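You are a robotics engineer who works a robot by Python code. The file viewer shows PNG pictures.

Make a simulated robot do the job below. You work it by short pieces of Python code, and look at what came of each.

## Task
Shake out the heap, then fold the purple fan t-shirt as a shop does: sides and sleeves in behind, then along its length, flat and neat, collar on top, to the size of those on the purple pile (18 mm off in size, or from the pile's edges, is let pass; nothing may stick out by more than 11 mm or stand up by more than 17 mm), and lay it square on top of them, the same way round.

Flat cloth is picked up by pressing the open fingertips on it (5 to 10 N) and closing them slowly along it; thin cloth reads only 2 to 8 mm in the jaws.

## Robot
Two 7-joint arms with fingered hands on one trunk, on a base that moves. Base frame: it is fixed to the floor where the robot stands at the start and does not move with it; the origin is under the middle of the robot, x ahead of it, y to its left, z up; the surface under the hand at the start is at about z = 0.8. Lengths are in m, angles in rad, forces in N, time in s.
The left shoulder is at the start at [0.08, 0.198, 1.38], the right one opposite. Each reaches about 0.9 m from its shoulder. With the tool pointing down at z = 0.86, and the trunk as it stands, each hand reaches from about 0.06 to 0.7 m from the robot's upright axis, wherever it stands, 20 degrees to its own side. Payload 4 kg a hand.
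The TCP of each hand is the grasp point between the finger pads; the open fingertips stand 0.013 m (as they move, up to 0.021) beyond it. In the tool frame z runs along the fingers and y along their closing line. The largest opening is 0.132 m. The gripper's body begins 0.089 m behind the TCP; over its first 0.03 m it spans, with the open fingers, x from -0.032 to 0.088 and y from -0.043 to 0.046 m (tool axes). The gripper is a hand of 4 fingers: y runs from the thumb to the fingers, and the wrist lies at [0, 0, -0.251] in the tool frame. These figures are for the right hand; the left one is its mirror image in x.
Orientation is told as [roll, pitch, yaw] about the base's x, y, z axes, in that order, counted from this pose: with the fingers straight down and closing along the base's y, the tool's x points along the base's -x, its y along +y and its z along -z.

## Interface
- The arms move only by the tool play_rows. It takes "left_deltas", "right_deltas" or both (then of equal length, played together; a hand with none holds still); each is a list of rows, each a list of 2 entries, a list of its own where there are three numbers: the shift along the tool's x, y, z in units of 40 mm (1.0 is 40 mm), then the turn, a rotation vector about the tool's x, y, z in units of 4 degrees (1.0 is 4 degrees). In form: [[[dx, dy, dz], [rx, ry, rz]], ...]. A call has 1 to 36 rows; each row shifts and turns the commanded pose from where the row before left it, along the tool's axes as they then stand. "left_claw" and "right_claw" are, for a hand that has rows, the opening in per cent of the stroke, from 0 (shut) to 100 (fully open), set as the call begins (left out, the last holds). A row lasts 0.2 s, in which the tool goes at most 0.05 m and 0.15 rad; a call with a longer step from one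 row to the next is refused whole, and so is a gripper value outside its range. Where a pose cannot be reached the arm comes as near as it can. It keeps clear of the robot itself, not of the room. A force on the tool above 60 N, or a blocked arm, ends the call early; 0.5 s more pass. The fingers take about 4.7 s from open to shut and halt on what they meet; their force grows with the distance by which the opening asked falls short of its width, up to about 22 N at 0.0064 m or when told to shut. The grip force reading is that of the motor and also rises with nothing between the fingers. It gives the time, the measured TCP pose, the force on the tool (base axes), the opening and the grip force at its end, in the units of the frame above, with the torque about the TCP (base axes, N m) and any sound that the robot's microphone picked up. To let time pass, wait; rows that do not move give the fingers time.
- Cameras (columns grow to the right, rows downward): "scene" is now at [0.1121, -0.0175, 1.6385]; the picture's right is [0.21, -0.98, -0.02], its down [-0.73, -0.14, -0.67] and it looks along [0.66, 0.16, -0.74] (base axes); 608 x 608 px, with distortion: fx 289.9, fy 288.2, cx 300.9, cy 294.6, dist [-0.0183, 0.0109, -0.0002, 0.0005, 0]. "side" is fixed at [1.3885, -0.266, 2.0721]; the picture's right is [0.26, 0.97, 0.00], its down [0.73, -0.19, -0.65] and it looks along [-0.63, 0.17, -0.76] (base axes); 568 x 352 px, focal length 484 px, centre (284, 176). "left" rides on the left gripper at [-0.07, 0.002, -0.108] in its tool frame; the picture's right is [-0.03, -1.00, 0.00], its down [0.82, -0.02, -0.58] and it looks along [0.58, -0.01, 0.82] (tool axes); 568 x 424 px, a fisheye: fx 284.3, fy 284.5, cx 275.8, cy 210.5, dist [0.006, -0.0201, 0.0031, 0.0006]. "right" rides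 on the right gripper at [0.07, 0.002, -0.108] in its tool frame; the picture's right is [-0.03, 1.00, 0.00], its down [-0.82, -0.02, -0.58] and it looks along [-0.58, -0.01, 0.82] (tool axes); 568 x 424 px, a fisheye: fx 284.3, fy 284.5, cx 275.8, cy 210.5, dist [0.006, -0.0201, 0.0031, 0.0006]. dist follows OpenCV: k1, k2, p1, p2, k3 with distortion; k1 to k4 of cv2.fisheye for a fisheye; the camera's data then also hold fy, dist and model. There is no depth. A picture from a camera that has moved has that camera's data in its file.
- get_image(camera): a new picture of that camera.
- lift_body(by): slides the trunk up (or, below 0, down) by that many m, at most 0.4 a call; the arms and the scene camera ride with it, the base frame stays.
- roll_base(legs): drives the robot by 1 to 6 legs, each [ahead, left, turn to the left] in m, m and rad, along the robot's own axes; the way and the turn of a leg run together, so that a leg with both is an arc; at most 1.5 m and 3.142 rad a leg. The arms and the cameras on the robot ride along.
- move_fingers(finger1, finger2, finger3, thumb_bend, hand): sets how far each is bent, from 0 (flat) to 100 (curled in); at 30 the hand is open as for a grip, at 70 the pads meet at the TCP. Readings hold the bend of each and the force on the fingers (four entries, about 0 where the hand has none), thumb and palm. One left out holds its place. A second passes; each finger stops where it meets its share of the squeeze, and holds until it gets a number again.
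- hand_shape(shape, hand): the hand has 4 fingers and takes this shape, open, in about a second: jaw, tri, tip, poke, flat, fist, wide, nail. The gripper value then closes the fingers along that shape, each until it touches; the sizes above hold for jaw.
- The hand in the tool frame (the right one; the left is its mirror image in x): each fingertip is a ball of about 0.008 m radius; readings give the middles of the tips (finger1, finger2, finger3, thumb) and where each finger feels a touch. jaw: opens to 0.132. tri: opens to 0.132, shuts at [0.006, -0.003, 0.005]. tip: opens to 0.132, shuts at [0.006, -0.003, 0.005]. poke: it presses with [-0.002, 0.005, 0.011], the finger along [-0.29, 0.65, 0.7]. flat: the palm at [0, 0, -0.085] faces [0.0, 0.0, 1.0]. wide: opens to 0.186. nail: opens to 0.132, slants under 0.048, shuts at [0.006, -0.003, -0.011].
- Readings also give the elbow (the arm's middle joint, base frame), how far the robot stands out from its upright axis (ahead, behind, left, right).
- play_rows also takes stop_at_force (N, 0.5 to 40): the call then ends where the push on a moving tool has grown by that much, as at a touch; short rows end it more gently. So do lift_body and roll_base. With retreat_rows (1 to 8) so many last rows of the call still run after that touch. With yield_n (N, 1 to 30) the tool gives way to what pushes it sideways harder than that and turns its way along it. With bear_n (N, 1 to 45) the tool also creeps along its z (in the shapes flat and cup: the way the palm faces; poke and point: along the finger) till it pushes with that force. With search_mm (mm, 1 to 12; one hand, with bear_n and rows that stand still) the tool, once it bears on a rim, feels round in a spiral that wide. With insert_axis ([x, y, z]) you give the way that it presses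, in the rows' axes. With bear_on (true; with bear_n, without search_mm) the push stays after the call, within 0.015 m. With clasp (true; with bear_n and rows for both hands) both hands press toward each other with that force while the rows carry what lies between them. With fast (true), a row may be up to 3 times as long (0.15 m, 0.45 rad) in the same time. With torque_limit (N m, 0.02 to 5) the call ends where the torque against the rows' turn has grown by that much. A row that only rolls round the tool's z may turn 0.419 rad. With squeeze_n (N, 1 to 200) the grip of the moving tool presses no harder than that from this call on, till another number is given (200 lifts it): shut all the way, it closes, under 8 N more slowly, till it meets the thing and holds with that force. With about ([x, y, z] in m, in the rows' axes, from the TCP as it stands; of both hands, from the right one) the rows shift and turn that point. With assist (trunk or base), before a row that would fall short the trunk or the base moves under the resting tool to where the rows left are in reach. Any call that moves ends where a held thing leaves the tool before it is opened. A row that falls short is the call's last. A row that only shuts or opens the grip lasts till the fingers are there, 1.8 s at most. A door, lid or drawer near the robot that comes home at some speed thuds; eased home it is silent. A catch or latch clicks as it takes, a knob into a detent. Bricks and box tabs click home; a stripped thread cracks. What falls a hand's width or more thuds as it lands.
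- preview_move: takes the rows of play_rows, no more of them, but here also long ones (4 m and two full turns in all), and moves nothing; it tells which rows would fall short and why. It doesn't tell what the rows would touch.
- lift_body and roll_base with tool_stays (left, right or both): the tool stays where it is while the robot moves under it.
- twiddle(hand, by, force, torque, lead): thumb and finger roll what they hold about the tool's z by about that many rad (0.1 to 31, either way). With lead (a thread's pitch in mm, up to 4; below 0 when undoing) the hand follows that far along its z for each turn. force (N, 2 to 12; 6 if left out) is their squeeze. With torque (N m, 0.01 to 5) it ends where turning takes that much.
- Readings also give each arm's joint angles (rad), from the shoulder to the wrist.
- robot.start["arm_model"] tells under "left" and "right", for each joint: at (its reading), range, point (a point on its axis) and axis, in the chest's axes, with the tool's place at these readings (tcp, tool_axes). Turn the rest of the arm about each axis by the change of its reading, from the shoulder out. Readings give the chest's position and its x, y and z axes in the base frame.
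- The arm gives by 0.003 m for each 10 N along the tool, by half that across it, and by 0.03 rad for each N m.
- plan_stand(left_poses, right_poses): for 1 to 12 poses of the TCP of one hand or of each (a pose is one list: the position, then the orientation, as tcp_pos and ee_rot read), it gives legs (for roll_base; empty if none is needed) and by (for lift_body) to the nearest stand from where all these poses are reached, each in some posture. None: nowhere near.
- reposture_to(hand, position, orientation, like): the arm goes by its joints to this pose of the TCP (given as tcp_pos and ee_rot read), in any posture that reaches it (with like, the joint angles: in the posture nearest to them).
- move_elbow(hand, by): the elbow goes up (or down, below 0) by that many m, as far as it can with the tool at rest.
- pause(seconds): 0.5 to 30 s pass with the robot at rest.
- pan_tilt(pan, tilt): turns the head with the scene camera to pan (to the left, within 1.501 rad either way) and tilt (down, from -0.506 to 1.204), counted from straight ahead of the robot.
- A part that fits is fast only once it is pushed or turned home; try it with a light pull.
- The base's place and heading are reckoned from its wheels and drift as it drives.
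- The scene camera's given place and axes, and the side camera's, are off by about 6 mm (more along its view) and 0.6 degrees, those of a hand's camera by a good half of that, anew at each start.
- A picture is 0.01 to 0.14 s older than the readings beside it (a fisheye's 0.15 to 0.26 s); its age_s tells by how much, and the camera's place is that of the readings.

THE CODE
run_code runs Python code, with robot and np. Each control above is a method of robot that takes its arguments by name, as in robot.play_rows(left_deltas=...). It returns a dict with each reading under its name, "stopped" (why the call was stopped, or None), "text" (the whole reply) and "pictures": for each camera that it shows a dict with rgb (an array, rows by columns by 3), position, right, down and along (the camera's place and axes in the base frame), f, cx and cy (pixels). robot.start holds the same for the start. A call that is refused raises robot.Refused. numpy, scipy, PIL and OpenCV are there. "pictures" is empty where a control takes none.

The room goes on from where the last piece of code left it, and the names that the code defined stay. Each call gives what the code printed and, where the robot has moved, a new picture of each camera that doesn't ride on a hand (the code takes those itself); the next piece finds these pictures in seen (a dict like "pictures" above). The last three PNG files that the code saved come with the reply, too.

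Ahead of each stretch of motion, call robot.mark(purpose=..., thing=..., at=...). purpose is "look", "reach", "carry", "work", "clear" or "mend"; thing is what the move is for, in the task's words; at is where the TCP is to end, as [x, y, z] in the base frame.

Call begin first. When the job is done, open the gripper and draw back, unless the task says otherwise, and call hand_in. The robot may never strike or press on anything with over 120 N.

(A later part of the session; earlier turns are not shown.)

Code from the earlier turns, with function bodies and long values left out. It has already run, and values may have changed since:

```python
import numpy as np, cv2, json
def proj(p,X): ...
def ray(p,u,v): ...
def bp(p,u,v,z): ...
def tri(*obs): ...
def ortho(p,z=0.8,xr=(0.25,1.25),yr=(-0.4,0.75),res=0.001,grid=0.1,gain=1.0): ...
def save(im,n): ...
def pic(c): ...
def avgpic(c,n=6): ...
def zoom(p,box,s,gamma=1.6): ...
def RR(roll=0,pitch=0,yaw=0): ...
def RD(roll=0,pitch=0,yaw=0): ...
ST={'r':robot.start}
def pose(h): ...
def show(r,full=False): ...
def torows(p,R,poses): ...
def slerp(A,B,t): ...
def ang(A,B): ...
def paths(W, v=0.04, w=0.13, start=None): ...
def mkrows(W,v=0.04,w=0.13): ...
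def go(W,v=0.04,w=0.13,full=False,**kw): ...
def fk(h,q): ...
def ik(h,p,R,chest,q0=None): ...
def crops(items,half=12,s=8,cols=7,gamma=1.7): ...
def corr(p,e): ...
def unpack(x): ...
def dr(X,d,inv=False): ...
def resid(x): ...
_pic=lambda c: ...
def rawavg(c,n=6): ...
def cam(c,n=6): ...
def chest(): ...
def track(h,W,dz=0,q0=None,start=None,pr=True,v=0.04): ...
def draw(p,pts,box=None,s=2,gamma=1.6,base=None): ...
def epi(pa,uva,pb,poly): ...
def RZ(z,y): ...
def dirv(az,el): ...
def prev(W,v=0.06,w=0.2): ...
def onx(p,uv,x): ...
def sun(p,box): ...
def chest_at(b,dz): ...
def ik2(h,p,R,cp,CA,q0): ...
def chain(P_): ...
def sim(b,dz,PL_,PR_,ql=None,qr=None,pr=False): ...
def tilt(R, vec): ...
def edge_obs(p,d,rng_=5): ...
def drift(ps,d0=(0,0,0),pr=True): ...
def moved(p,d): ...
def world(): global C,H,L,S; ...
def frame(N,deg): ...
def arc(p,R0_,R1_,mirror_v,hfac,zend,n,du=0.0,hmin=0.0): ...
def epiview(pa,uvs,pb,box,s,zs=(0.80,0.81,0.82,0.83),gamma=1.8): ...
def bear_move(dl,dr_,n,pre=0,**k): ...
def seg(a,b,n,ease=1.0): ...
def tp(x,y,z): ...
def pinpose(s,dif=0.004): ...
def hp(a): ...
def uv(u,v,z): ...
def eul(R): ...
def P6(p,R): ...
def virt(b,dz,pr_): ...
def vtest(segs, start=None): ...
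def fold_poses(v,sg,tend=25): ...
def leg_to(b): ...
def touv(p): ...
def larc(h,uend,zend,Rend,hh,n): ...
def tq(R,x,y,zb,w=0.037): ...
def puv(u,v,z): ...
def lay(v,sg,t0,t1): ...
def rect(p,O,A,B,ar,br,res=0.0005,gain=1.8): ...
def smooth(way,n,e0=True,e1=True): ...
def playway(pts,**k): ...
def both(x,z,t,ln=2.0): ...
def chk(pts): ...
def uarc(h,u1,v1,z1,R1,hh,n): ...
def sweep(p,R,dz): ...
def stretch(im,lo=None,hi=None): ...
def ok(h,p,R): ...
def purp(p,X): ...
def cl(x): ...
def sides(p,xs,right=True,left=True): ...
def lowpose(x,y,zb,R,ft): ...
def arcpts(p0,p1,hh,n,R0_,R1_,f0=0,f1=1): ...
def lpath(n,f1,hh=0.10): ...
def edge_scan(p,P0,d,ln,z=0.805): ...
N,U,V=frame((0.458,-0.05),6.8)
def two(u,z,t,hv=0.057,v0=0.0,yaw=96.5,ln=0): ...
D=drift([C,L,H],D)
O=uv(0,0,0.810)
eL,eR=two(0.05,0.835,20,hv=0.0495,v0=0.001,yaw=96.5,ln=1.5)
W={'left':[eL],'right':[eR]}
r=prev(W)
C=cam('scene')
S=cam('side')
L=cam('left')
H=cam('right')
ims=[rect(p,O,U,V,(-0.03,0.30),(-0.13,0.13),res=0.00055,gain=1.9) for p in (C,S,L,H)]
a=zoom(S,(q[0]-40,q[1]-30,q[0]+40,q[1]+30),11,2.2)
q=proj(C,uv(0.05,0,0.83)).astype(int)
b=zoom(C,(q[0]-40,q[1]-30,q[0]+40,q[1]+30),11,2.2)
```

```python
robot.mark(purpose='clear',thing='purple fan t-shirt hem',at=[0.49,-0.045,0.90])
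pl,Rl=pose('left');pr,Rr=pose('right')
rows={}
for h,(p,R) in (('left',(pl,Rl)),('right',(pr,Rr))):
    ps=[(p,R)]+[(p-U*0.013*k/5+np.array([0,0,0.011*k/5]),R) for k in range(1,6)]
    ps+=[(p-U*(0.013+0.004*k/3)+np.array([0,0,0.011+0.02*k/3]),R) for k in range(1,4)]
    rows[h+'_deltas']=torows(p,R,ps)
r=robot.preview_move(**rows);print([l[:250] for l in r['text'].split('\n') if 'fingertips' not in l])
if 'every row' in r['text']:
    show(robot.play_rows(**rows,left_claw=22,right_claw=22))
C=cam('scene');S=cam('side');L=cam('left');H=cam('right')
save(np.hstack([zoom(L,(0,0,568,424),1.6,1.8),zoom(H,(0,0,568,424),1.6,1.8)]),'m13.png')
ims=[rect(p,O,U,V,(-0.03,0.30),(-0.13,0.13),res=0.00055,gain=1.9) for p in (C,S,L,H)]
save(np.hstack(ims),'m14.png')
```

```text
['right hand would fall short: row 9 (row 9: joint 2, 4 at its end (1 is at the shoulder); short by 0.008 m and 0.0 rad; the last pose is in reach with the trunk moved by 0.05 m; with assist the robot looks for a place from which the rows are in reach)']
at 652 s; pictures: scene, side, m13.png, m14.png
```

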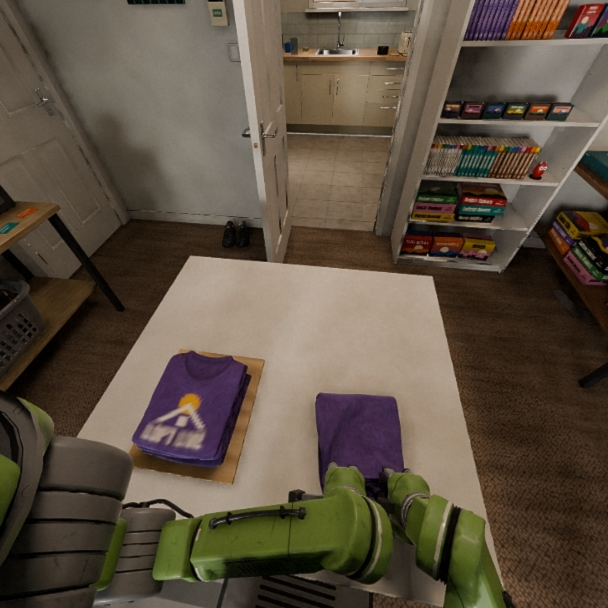

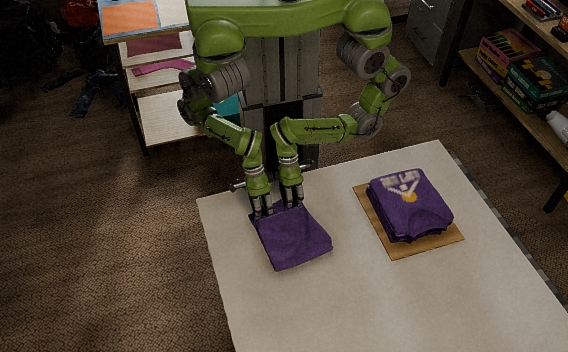

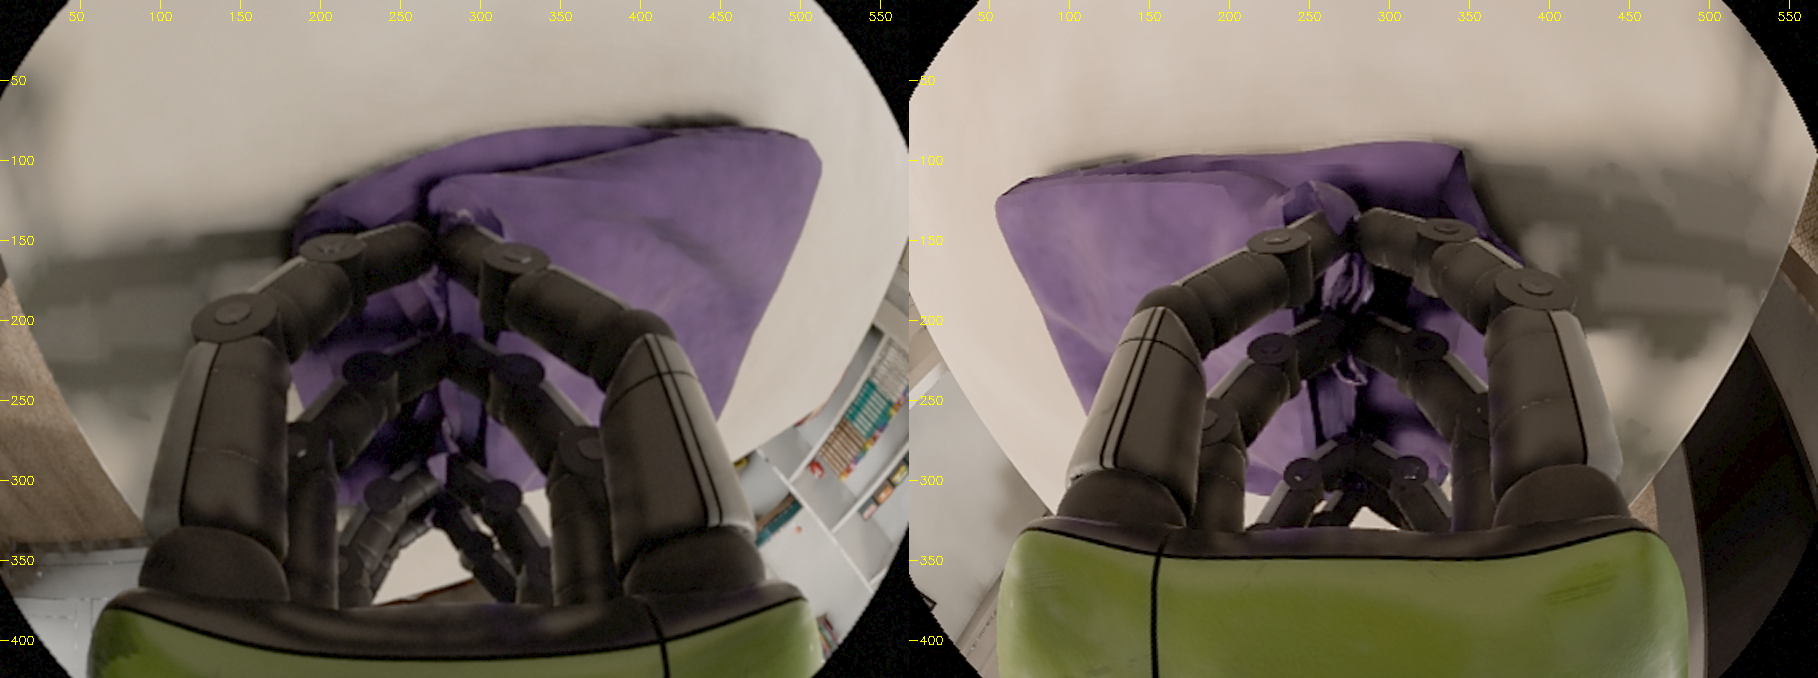

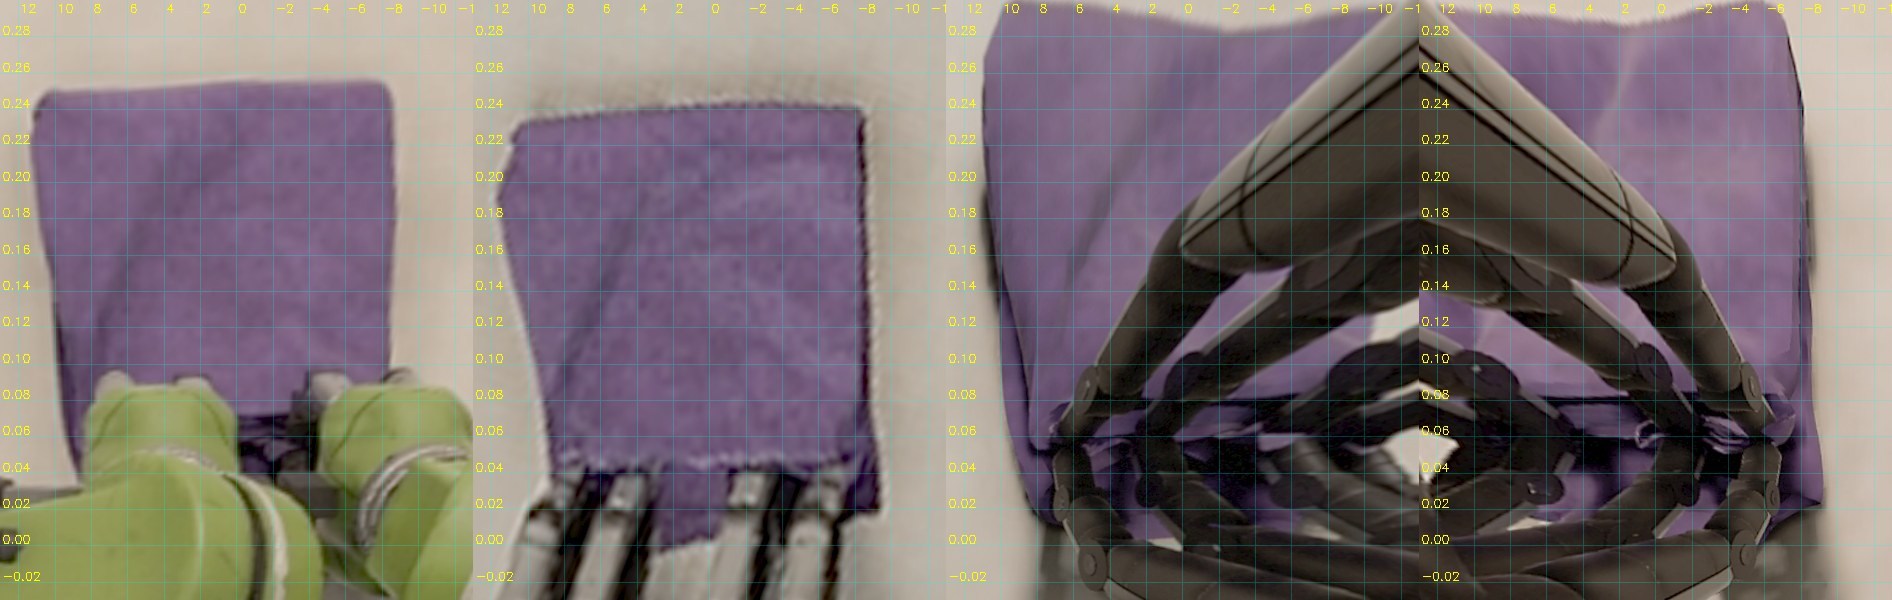

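```python
rows={k:v[:6] for k,v in rows.items()}
r=robot.preview_move(**rows);print([l[:250] for l in r['text'].split('\n') if 'fingertips' not in l])
if 'every row' in r['text']:
    show(robot.play_rows(**rows,left_claw=22,right_claw=22))
    show(robot.lift_body(by=0.05))
C=cam('scene');S=cam('side');L=cam('left');H=cam('right')
save(np.hstack([zoom(L,(0,0,568,424),1.6,1.8),zoom(H,(0,0,568,424),1.6,1.8)]),'m15.png')
ims=[rect(p,O,U,V,(-0.03,0.30),(-0.13,0.13),res=0.00055,gain=1.9) for p in (C,S,L,H)]
save(np.hstack(ims),'m16.png')
```

```text
['every row is in reach']
t 655.0 stopped None
  left [0.4905, 0.0053, 0.8444] [-20.1, 1.7, 96.0] F [-1.2, -3.7, 0.2] w 0.0284 g 0.0 ff [0.1, 0.0, 0.0, 0.0, 0.0, 0.1] q [-1.344, -0.768, 1.011, 1.768, 1.852, 2.429, 0.387]
  right [0.5007, -0.0942, 0.8462] [-19.9, -2.0, 96.9] F [-3.5, -5.2, -1.2] w 0.0281 g 0.0 ff [0.0, 0.0, 0.1, 0.0, 0.0, 0.0] q [-0.478, -1.065, 0.389, 2.566, 2.423, 1.901, -0.262]
t 656.3 stopped None
  left [0.4903, 0.006, 0.8938] [-20.1, 1.6, 96.0] F [0.0, -3.3, -0.2] w 0.0284 g 0.1 ff [0.1, 0.0, 0.0, 0.0, 0.2, 0.0] q [-1.344, -0.768, 0.995, 1.78, 1.854, 2.426, 0.389]
  right [0.5009, -0.0947, 0.8954] [-19.7, -1.8, 96.9] F [-3.8, -4.7, -1.2] w 0.0281 g 0.1 ff [0.0, 0.0, 0.1, 0.0, 0.0, 0.0] q [-0.492, -1.079, 0.415, 2.545, 2.419, 1.894, -0.248]
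at 656 s; pictures: scene, side, m15.png, m16.png
```

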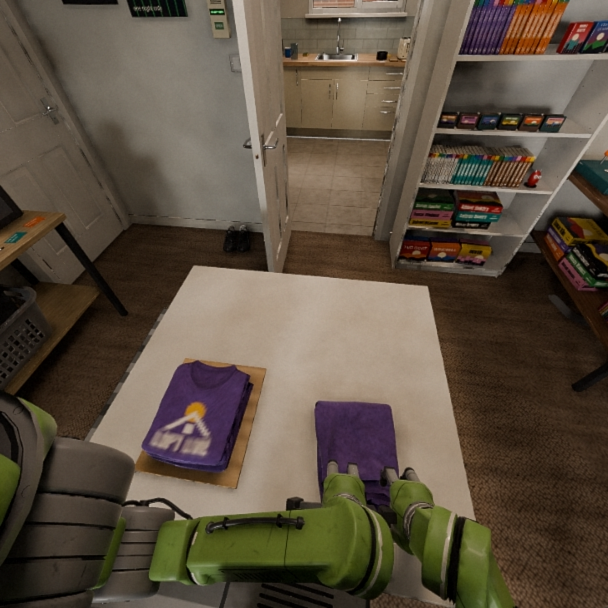

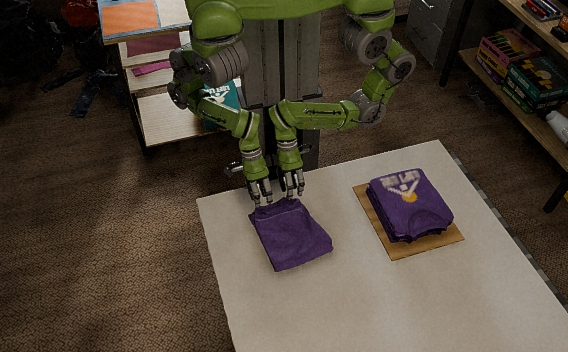

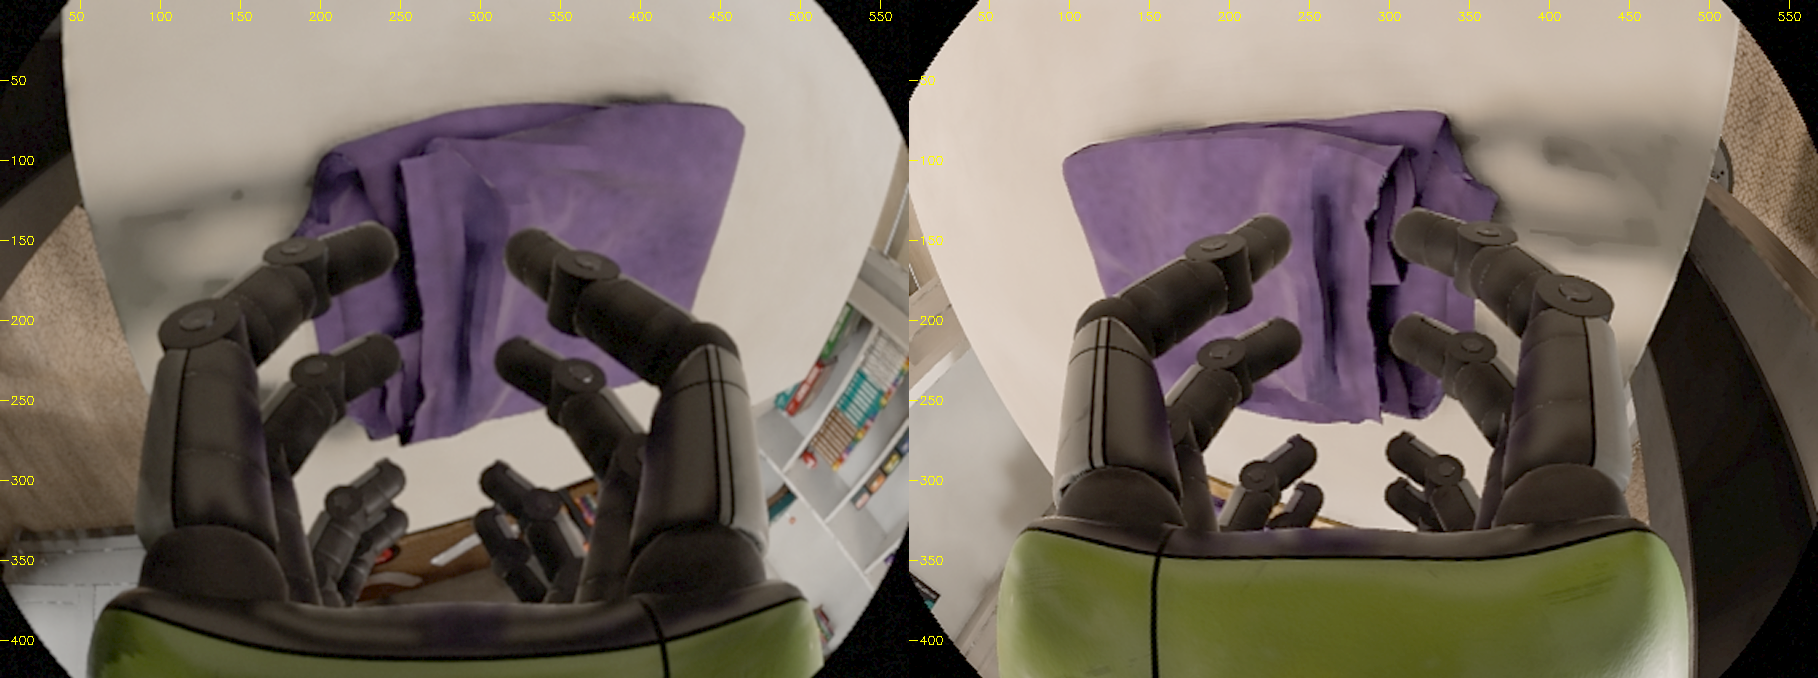

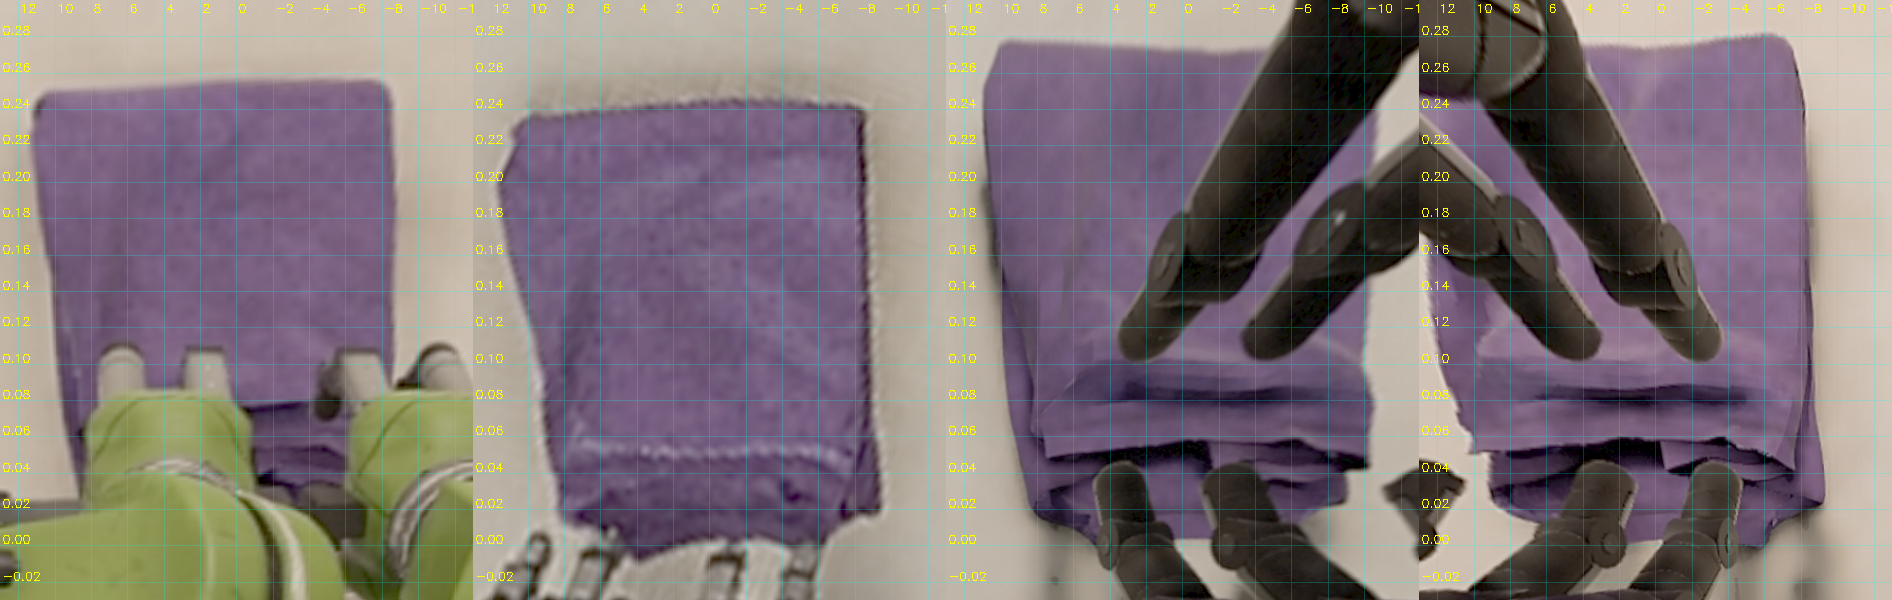

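```python
save(np.hstack([zoom(L,(180,70,340,290),5,2.4),zoom(H,(220,60,380,280),5,2.4)]),'m17.png')
ims=[rect(p,uv(0,0,0.825),U,V,(-0.03,0.14),(-0.11,0.11),res=0.00035,gain=2.2) for p in (S,L,H)]
save(np.hstack(ims),'m18.png')
for p in (C,S,L,H): print(touv(p['position']),p['position'][2])
```

```text
(-0.06037030751153366, 0.10904049999547555) 1.5706961403967474
(0.8996762054760756, -0.3247699835682483) 2.072718957246256
(0.0007189847408664087, 0.12457596469055975) 0.9906739716364206
(-0.003962327734679004, -0.1239335578006207) 1.0035251915609327
at 656 s; pictures: m17.png, m18.png
```

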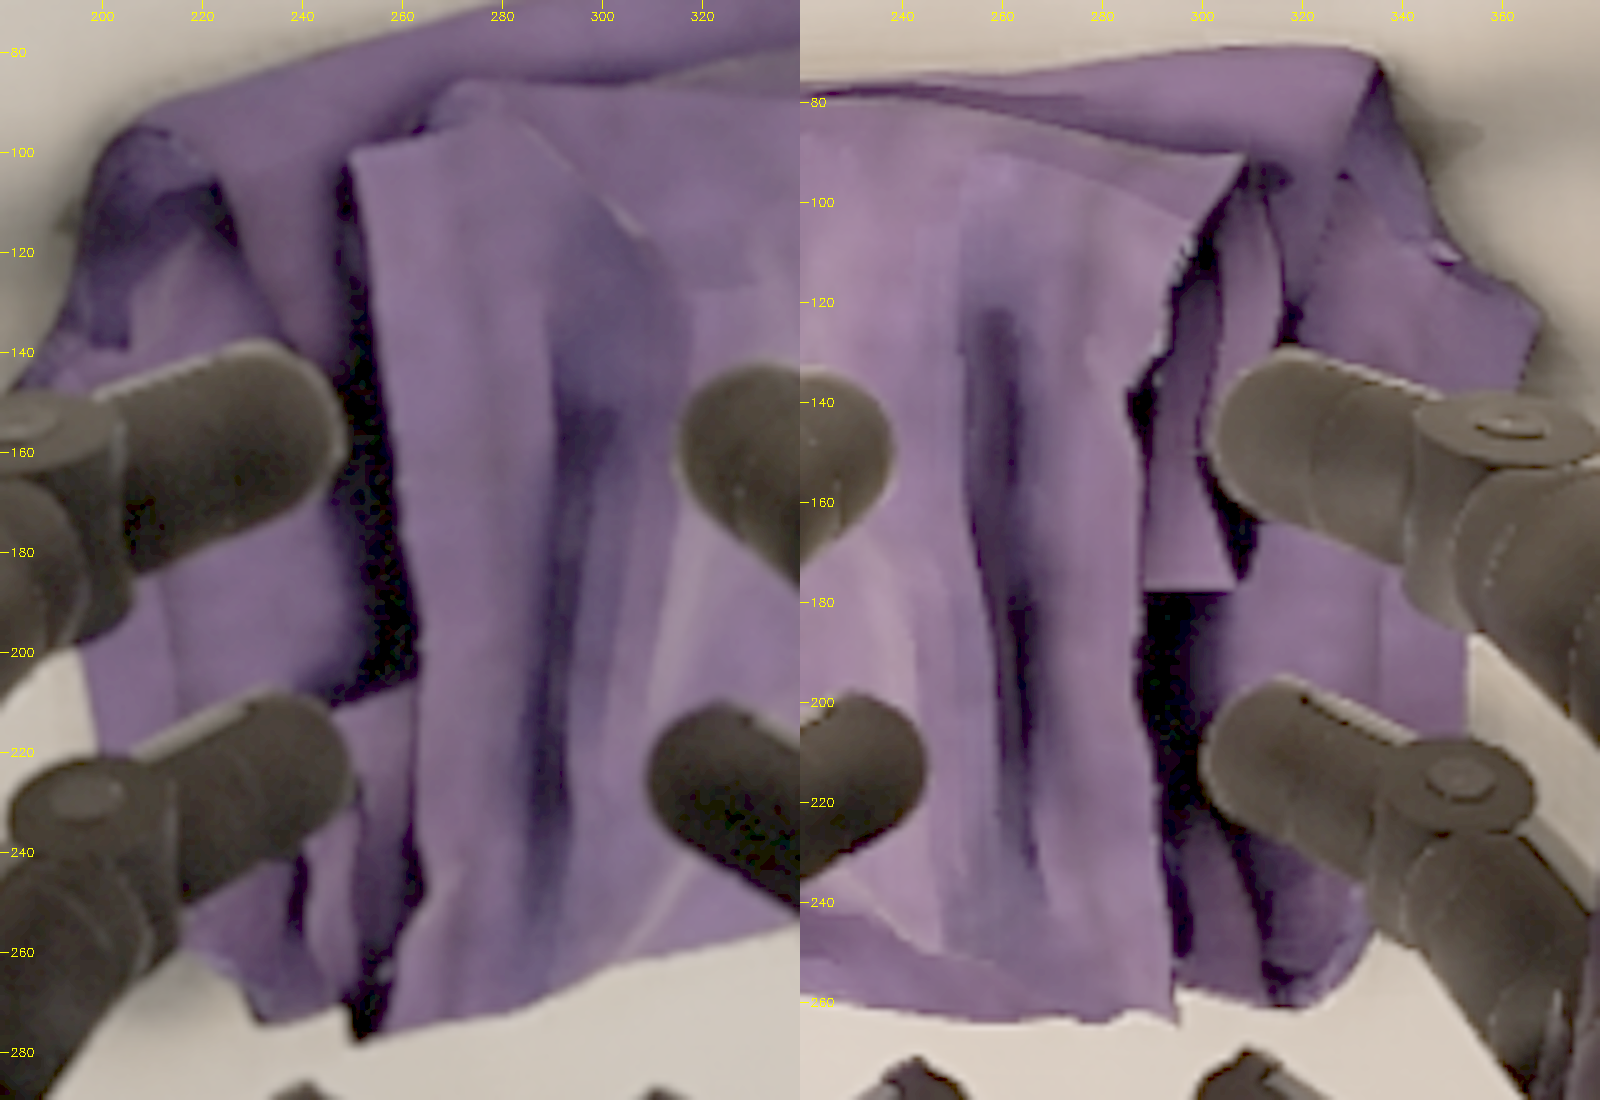

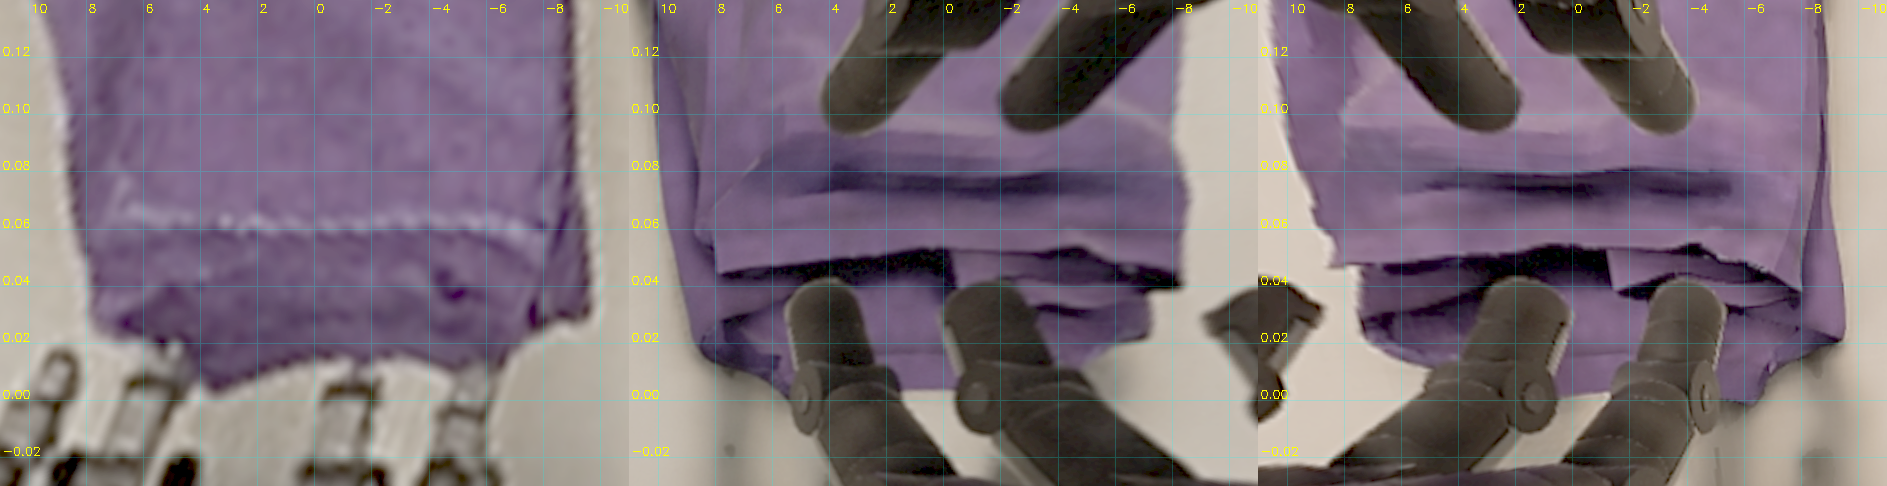

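```python
def t2(a,b):
    X,e=tri((L,)+a,(H,)+b); return np.round(touv(X),4),round(X[2],4),np.round(e,4)
print('left hem corner',t2((250,101),(295,264)))
print('right hem corner',t2((251,278),(309,90)))
print('right flap inner corner',t2((245,212),(307,178)))
print('front edge notch',t2((265,247),(285,138)))
print('right shoulder corner',t2((232,274),(336,73)))
print(ST['r']['robot x, y, heading'], [ (k,v) for k,v in ST['r'].items() if 'chest' in k])
```

```text
left hem corner (array([0.0446, 0.0795]), np.float64(0.8291), array([0.0009, 0.0009]))
right hem corner (array([ 0.0385, -0.0809]), np.float64(0.8263), array([0.001, 0.001]))
right flap inner corner (array([ 0.0397, -0.0099]), np.float64(0.8186), array([0.0002, 0.0002]))
front edge notch (array([ 0.0539, -0.045 ]), np.float64(0.8264), array([0.0004, 0.0004]))
right shoulder corner (array([ 0.024 , -0.0904]), np.float64(0.8082), array([0.0009, 0.0009]))
[0.2686, 0.0704, 0.001] [('chest position', [0.2677, 0.0436, 1.3103]), ('chest axes', [[1.0, 0.004, -0.0001], [-0.004, 0.9998, 0.022], [0.0001, -0.022, 0.9998]])]
at 656 s; pictures: none, as the robot has not moved
```

```python
def seqtest(b,dz):
    a=two(0.022,0.87,0,hv=0.0495,v0=0.0,ln=1.5); a2=two(0.022,0.826,0,hv=0.0495,v0=0.0,ln=1.5); a3=two(-0.015,0.826,0,hv=0.0495,ln=1.5)
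    p1=two(0.0,0.86,8,hv=0.088,v0=0); p2=two(0.0,0.818,8,hv=0.088); p3=two(0.06,0.95,0,hv=0.088);p4=two(0.2,1.08,0,hv=0.088);p5=two(0.2,1.14,-5,hv=0.088)
    Ls=[x[0] for x in (a,a2,a3,p1,p2,p3,p4,p5)];Rs_=[x[1] for x in (a,a2,a3,p1,p2,p3,p4,p5)]
    return vtest([(b,dz,Ls,Rs_)])
for b in [(0.2686,0.0704,0.001),(0.2,0.0704,0.001),(0.16,0.0704,0.001),(0.12,0.0704,0.001),(0.08,0.0704,0.001)]:
    print(b,seqtest(b,0.125))
```

```text
(0.2686, 0.0704, 0.001) ['left hand would fall short: row 8 (row 8: joint 3, 6 at its end (1 is at the shoulder); short by 0.037 m and 0.07 rad; the last pose is in reach with the trunk moved by 0.05 m; with assist the robot looks for a', 'right hand would fall short: row 8 (row 8: joint 3, 6 at its end (1 is at the shoulder); short by 0.05 m and 0.087 rad; the last pose is in reach with the trunk moved by 0.1 m; with assist the robot looks for a']
(0.2, 0.0704, 0.001) ['left hand would fall short: row 8 (row 8: joint 3, 6 at its end (1 is at the shoulder); short by 0.003 m and 0.0 rad; the last pose is in reach with the trunk moved by 0.05 m; with assist the robot looks for a ', 'right hand would fall short: row 8 (row 8: joint 3, 6 at its end (1 is at the shoulder); short by 0.031 m and 0.052 rad; the last pose is in reach with the trunk moved by 0.05 m; with assist the robot looks for']
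(0.16, 0.0704, 0.001) ['right hand would fall short: row 8 (row 8: joint 3, 6 at its end (1 is at the shoulder); short by 0.003 m and 0.0 rad; the last pose is in reach with the trunk moved by 0.05 m; with assist the robot looks for a']
(0.12, 0.0704, 0.001) ['every row is in reach']
(0.08, 0.0704, 0.001) ['every row is in reach']
at 656 s; pictures: scene, side
```

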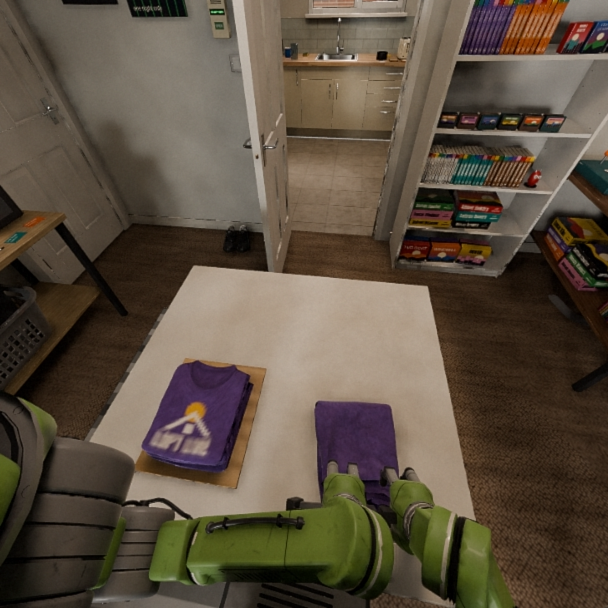

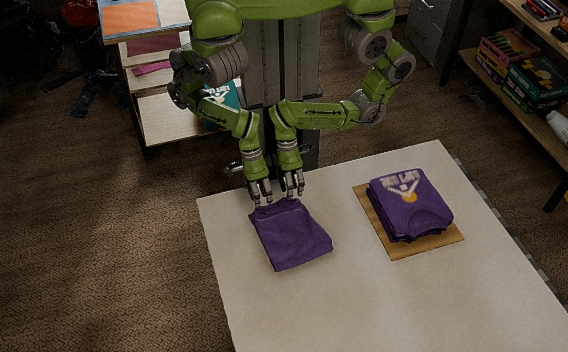

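```python
robot.mark(purpose='reach',thing='purple fan t-shirt hem (smooth the ridge)',at=uv(0.022,0,0.83).round(3).tolist())
L0,H0=L,H
show(robot.roll_base(legs=[[-0.14,0,0]],tool_stays='both'))
show(robot.lift_body(by=0.125,tool_stays='both'))
print(ST['r']['robot x, y, heading'],ST['r']['chest position'])
C=cam('scene');S=cam('side');L=cam('left');H=cam('right')
ims=[rect(p,uv(0,0,0.825),U,V,(-0.03,0.14),(-0.11,0.11),res=0.00035,gain=2.2) for p in (C,L,H)]
save(np.hstack(ims),'m19.png')
```

```text
t 659.8 stopped None
  left [0.4945, 0.006, 0.8937] [-20.1, 1.6, 96.0] F [-1.3, -3.6, 0.1] w 0.0284 g 0.0 ff [0.0, 0.1, 0.0, 0.1, 0.1, 0.0] q [-0.892, -0.511, 0.951, 1.592, 2.07, 2.239, 0.108]
  right [0.5047, -0.0937, 0.8959] [-19.8, -1.5, 96.9] F [-5.5, -4.3, 0.0] w 0.0283 g 0.0 ff [0.0, 0.0, 0.0, 0.1, 0.1, 0.0] q [-0.185, -0.691, 0.695, 2.096, 2.353, 2.187, -0.705]
t 663.7 stopped None
  left [0.4932, 0.0054, 0.8936] [-20.1, 1.7, 96.0] F [-0.6, -3.1, 1.2] w 0.0284 g 0.0 ff [0.1, 0.0, 0.1, 0.0, 0.0, 0.0] q [-0.895, -0.522, 0.867, 1.487, 2.244, 1.944, 0.335]
  right [0.5041, -0.0939, 0.8953] [-19.9, -1.5, 96.9] F [-3.3, -3.5, 0.5] w 0.0283 g 0.1 ff [0.1, 0.0, 0.1, 0.1, 0.0, 0.0] q [-0.185, -0.733, 0.641, 1.951, 2.543, 1.833, -0.51]
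[0.1296, 0.0724, 0.003] [0.1321, 0.0416, 1.3783]
at 664 s; pictures: scene, side, m19.png
```

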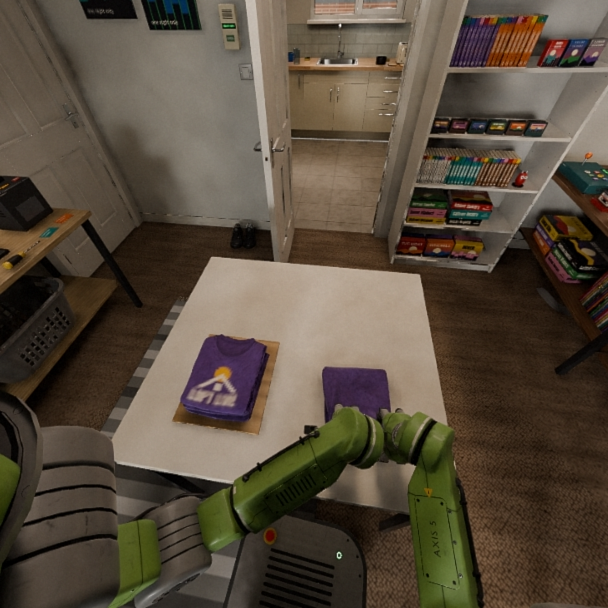

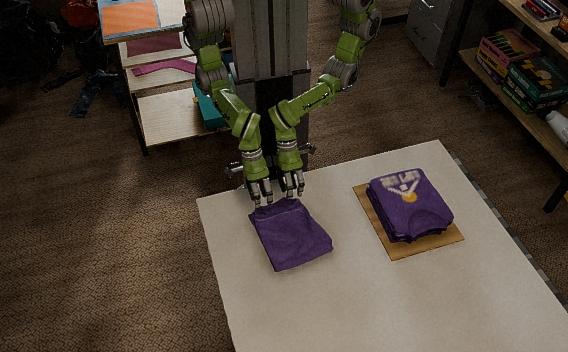

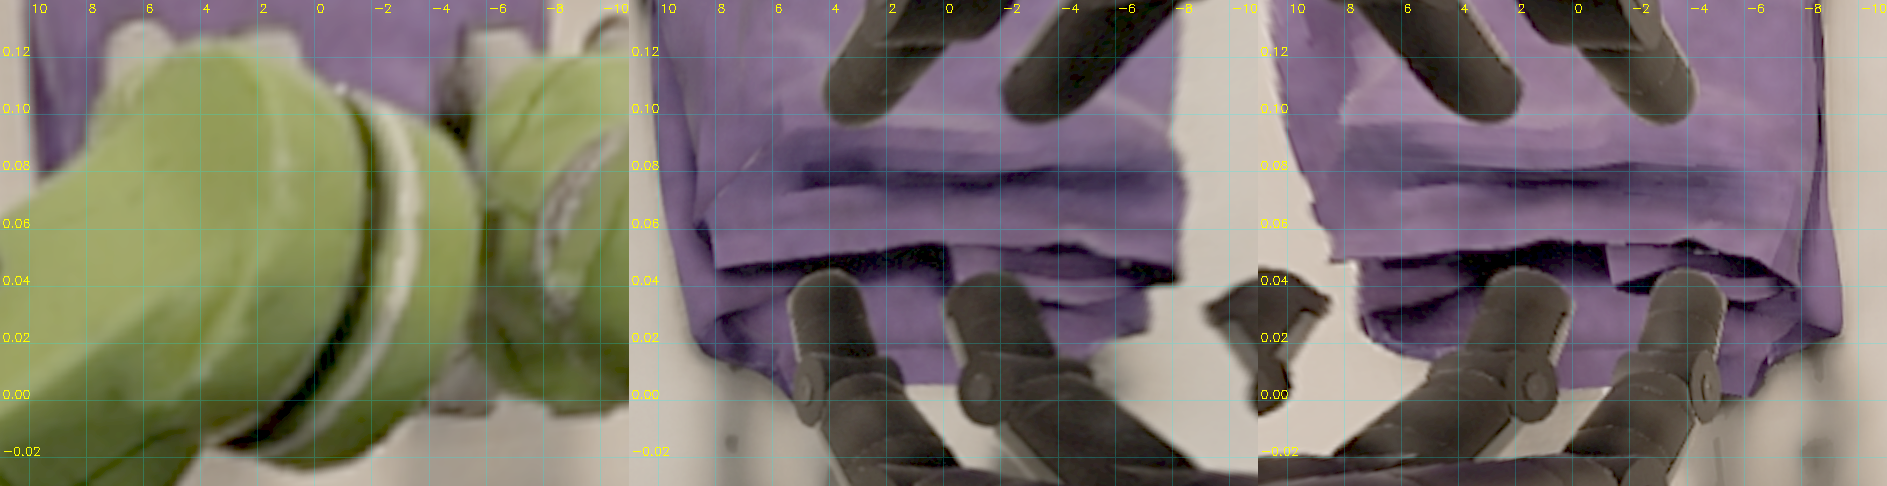

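```python
D=drift([C,L,H],D)
a=two(0.0245,0.85,0,hv=0.0495,v0=0.0,yaw=96.8,ln=1.5)
W={'left':[a[0]],'right':[a[1]]}
r=prev(W)
if 'every row' in r['text']: go(W,v=0.01,w=0.06,left_claw=45,right_claw=45)
print([k for k in ST['r'] if 'tip' in k])
L=cam('left');H=cam('right')
save(np.hstack([zoom(L,(0,0,568,424),1.6,1.8),zoom(H,(0,0,568,424),1.6,1.8)]),'m20.png')
ims=[rect(p,uv(0,0,0.825),U,V,(-0.03,0.14),(-0.11,0.11),res=0.00035,gain=2.2) for p in (L,H)]
save(np.hstack(ims),'m21.png')
for k in ST['r']:
    if 'tip' in k: print(k,ST['r'][k])
```

```text
n 182 d [ 0.0061 -0.0017  0.0107] pile shift [0.0023 0.0047 0.    ] shirt shift [0.0061 0.0047 0.    ] med 0.16
2 rows: ['every row is in reach']
t 666.1 stopped None
  left [0.4748, 0.0024, 0.8524] [-0.1, 1.7, 96.8] F [-0.3, -4.6, -1.7] w 0.0587 g 0.1 ff [0.0, 0.1, 0.0, 0.0, 0.0, 0.1] q [-0.738, -0.377, 0.841, 1.278, 2.456, 2.107, 0.134]
  right [0.488, -0.0947, 0.8504] [-0.1, -1.4, 96.9] F [-5.1, -5.6, -0.8] w 0.0585 g 0.2 ff [0.0, 0.0, 0.1, 0.0, 0.0, 0.1] q [-0.171, -0.569, 0.738, 1.611, 2.351, 2.225, -0.737]
['left_fingertips', 'right_fingertips']
left_fingertips [[-0.0178, 0.0374, 0.0052], [0.0179, 0.0371, 0.0051], [0.0183, -0.037, 0.0045], [-0.018, -0.0385, 0.0053]]
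right_fingertips [[0.0184, 0.0375, 0.0054], [-0.0181, 0.0372, 0.0043], [-0.0185, -0.0374, 0.0051], [0.0186, -0.0383, 0.0066]]
at 666 s; pictures: scene, side, m20.png, m21.png
```

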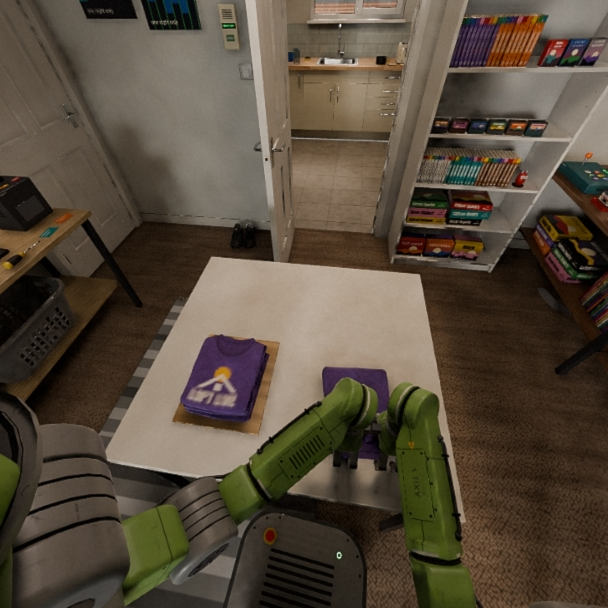

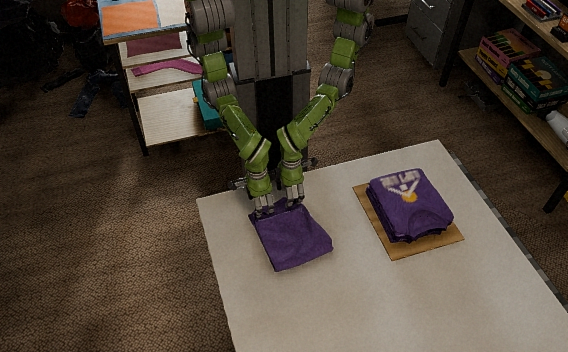

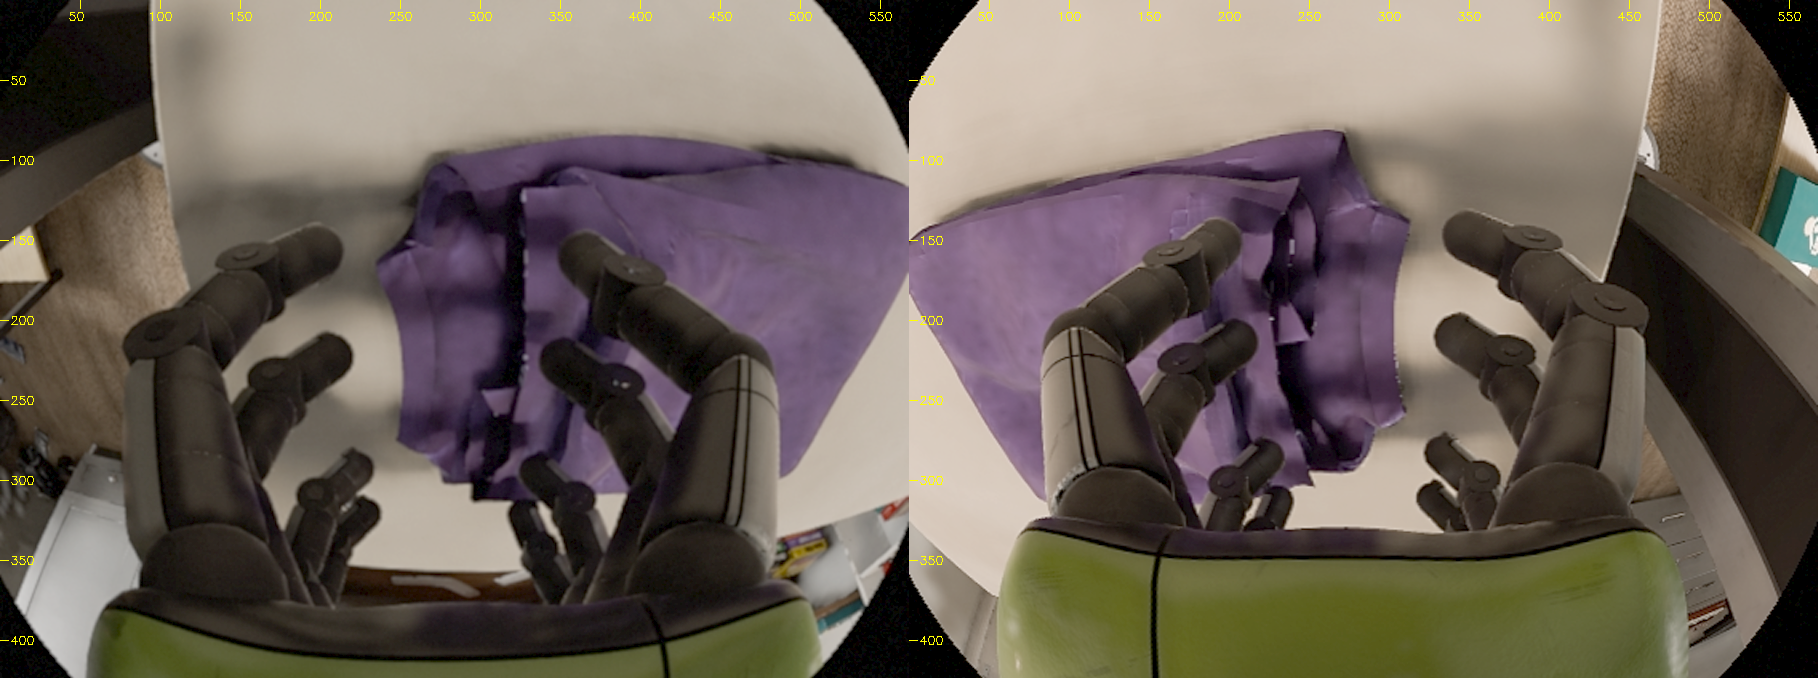

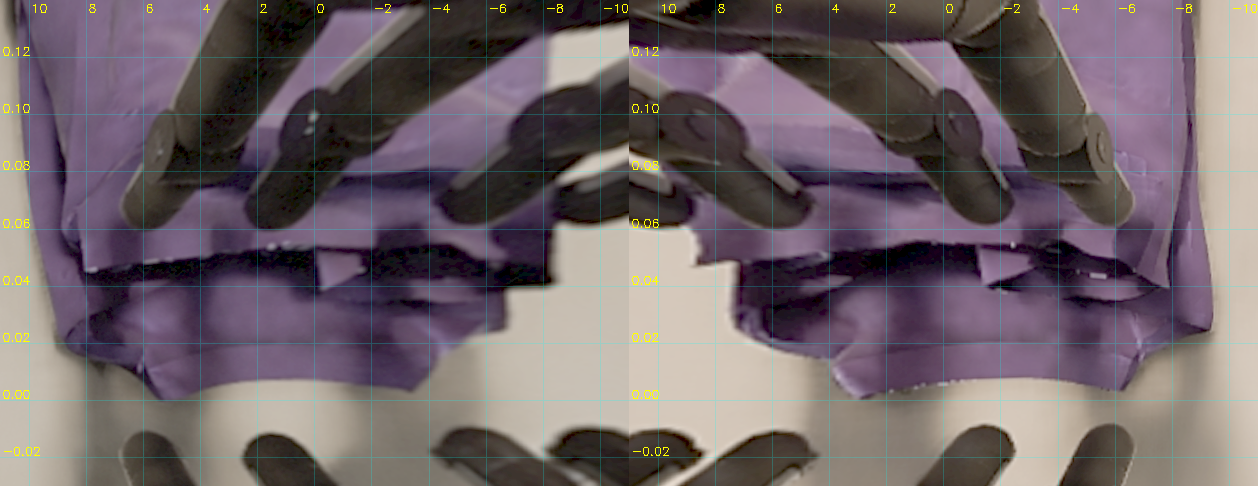

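```python
robot.mark(purpose='work',thing='purple fan t-shirt hem: smooth the ridge',at=uv(0.003,0,0.827).round(3).tolist())
ws=[two(0.024,0.838,0,hv=0.0495,yaw=96.8,ln=1.5),two(0.020,0.8265,0,hv=0.0495,yaw=96.8,ln=1.5),two(0.004,0.8265,0,hv=0.0495,yaw=96.8,ln=1.5)]
W={'left':[w[0] for w in ws],'right':[w[1] for w in ws]}
r=prev(W)
if 'every row' in r['text']: go(W,v=0.005)
def look2(n,z=0.82):
    global L,H,S,C
    L=cam('left');H=cam('right');S=cam('side');C=cam('scene')
    save(np.hstack([zoom(L,(0,0,568,424),1.6,1.8),zoom(H,(0,0,568,424),1.6,1.8)]),n+'a.png')
    ims=[rect(p,uv(0,0,z),U,V,(-0.04,0.28),(-0.12,0.12),res=0.0004,gain=2.1) for p in (S,L,H)]
    save(np.hstack(ims),n+'b.png')
look2('m22')
```

```text
3 rows: ['every row is in reach']
t 668.6 stopped None
  left [0.4559, -0.0001, 0.8267] [0.0, 1.5, 96.8] F [-0.1, -4.1, -0.6] w 0.059 g 0.1 ff [0.0, 0.1, 0.0, 0.0, 0.1, 0.0] q [-0.782, -0.382, 0.775, 1.29, 2.501, 2.018, 0.227]
  right [0.4679, -0.0988, 0.8265] [-0.2, -1.4, 96.9] F [-4.5, -5.5, 0.0] w 0.0589 g 0.0 ff [0.1, 0.0, 0.0, 0.0, 0.1, 0.1] q [-0.166, -0.604, 0.668, 1.646, 2.419, 2.114, -0.674]
at 669 s; pictures: scene, side, m22a.png, m22b.png
```

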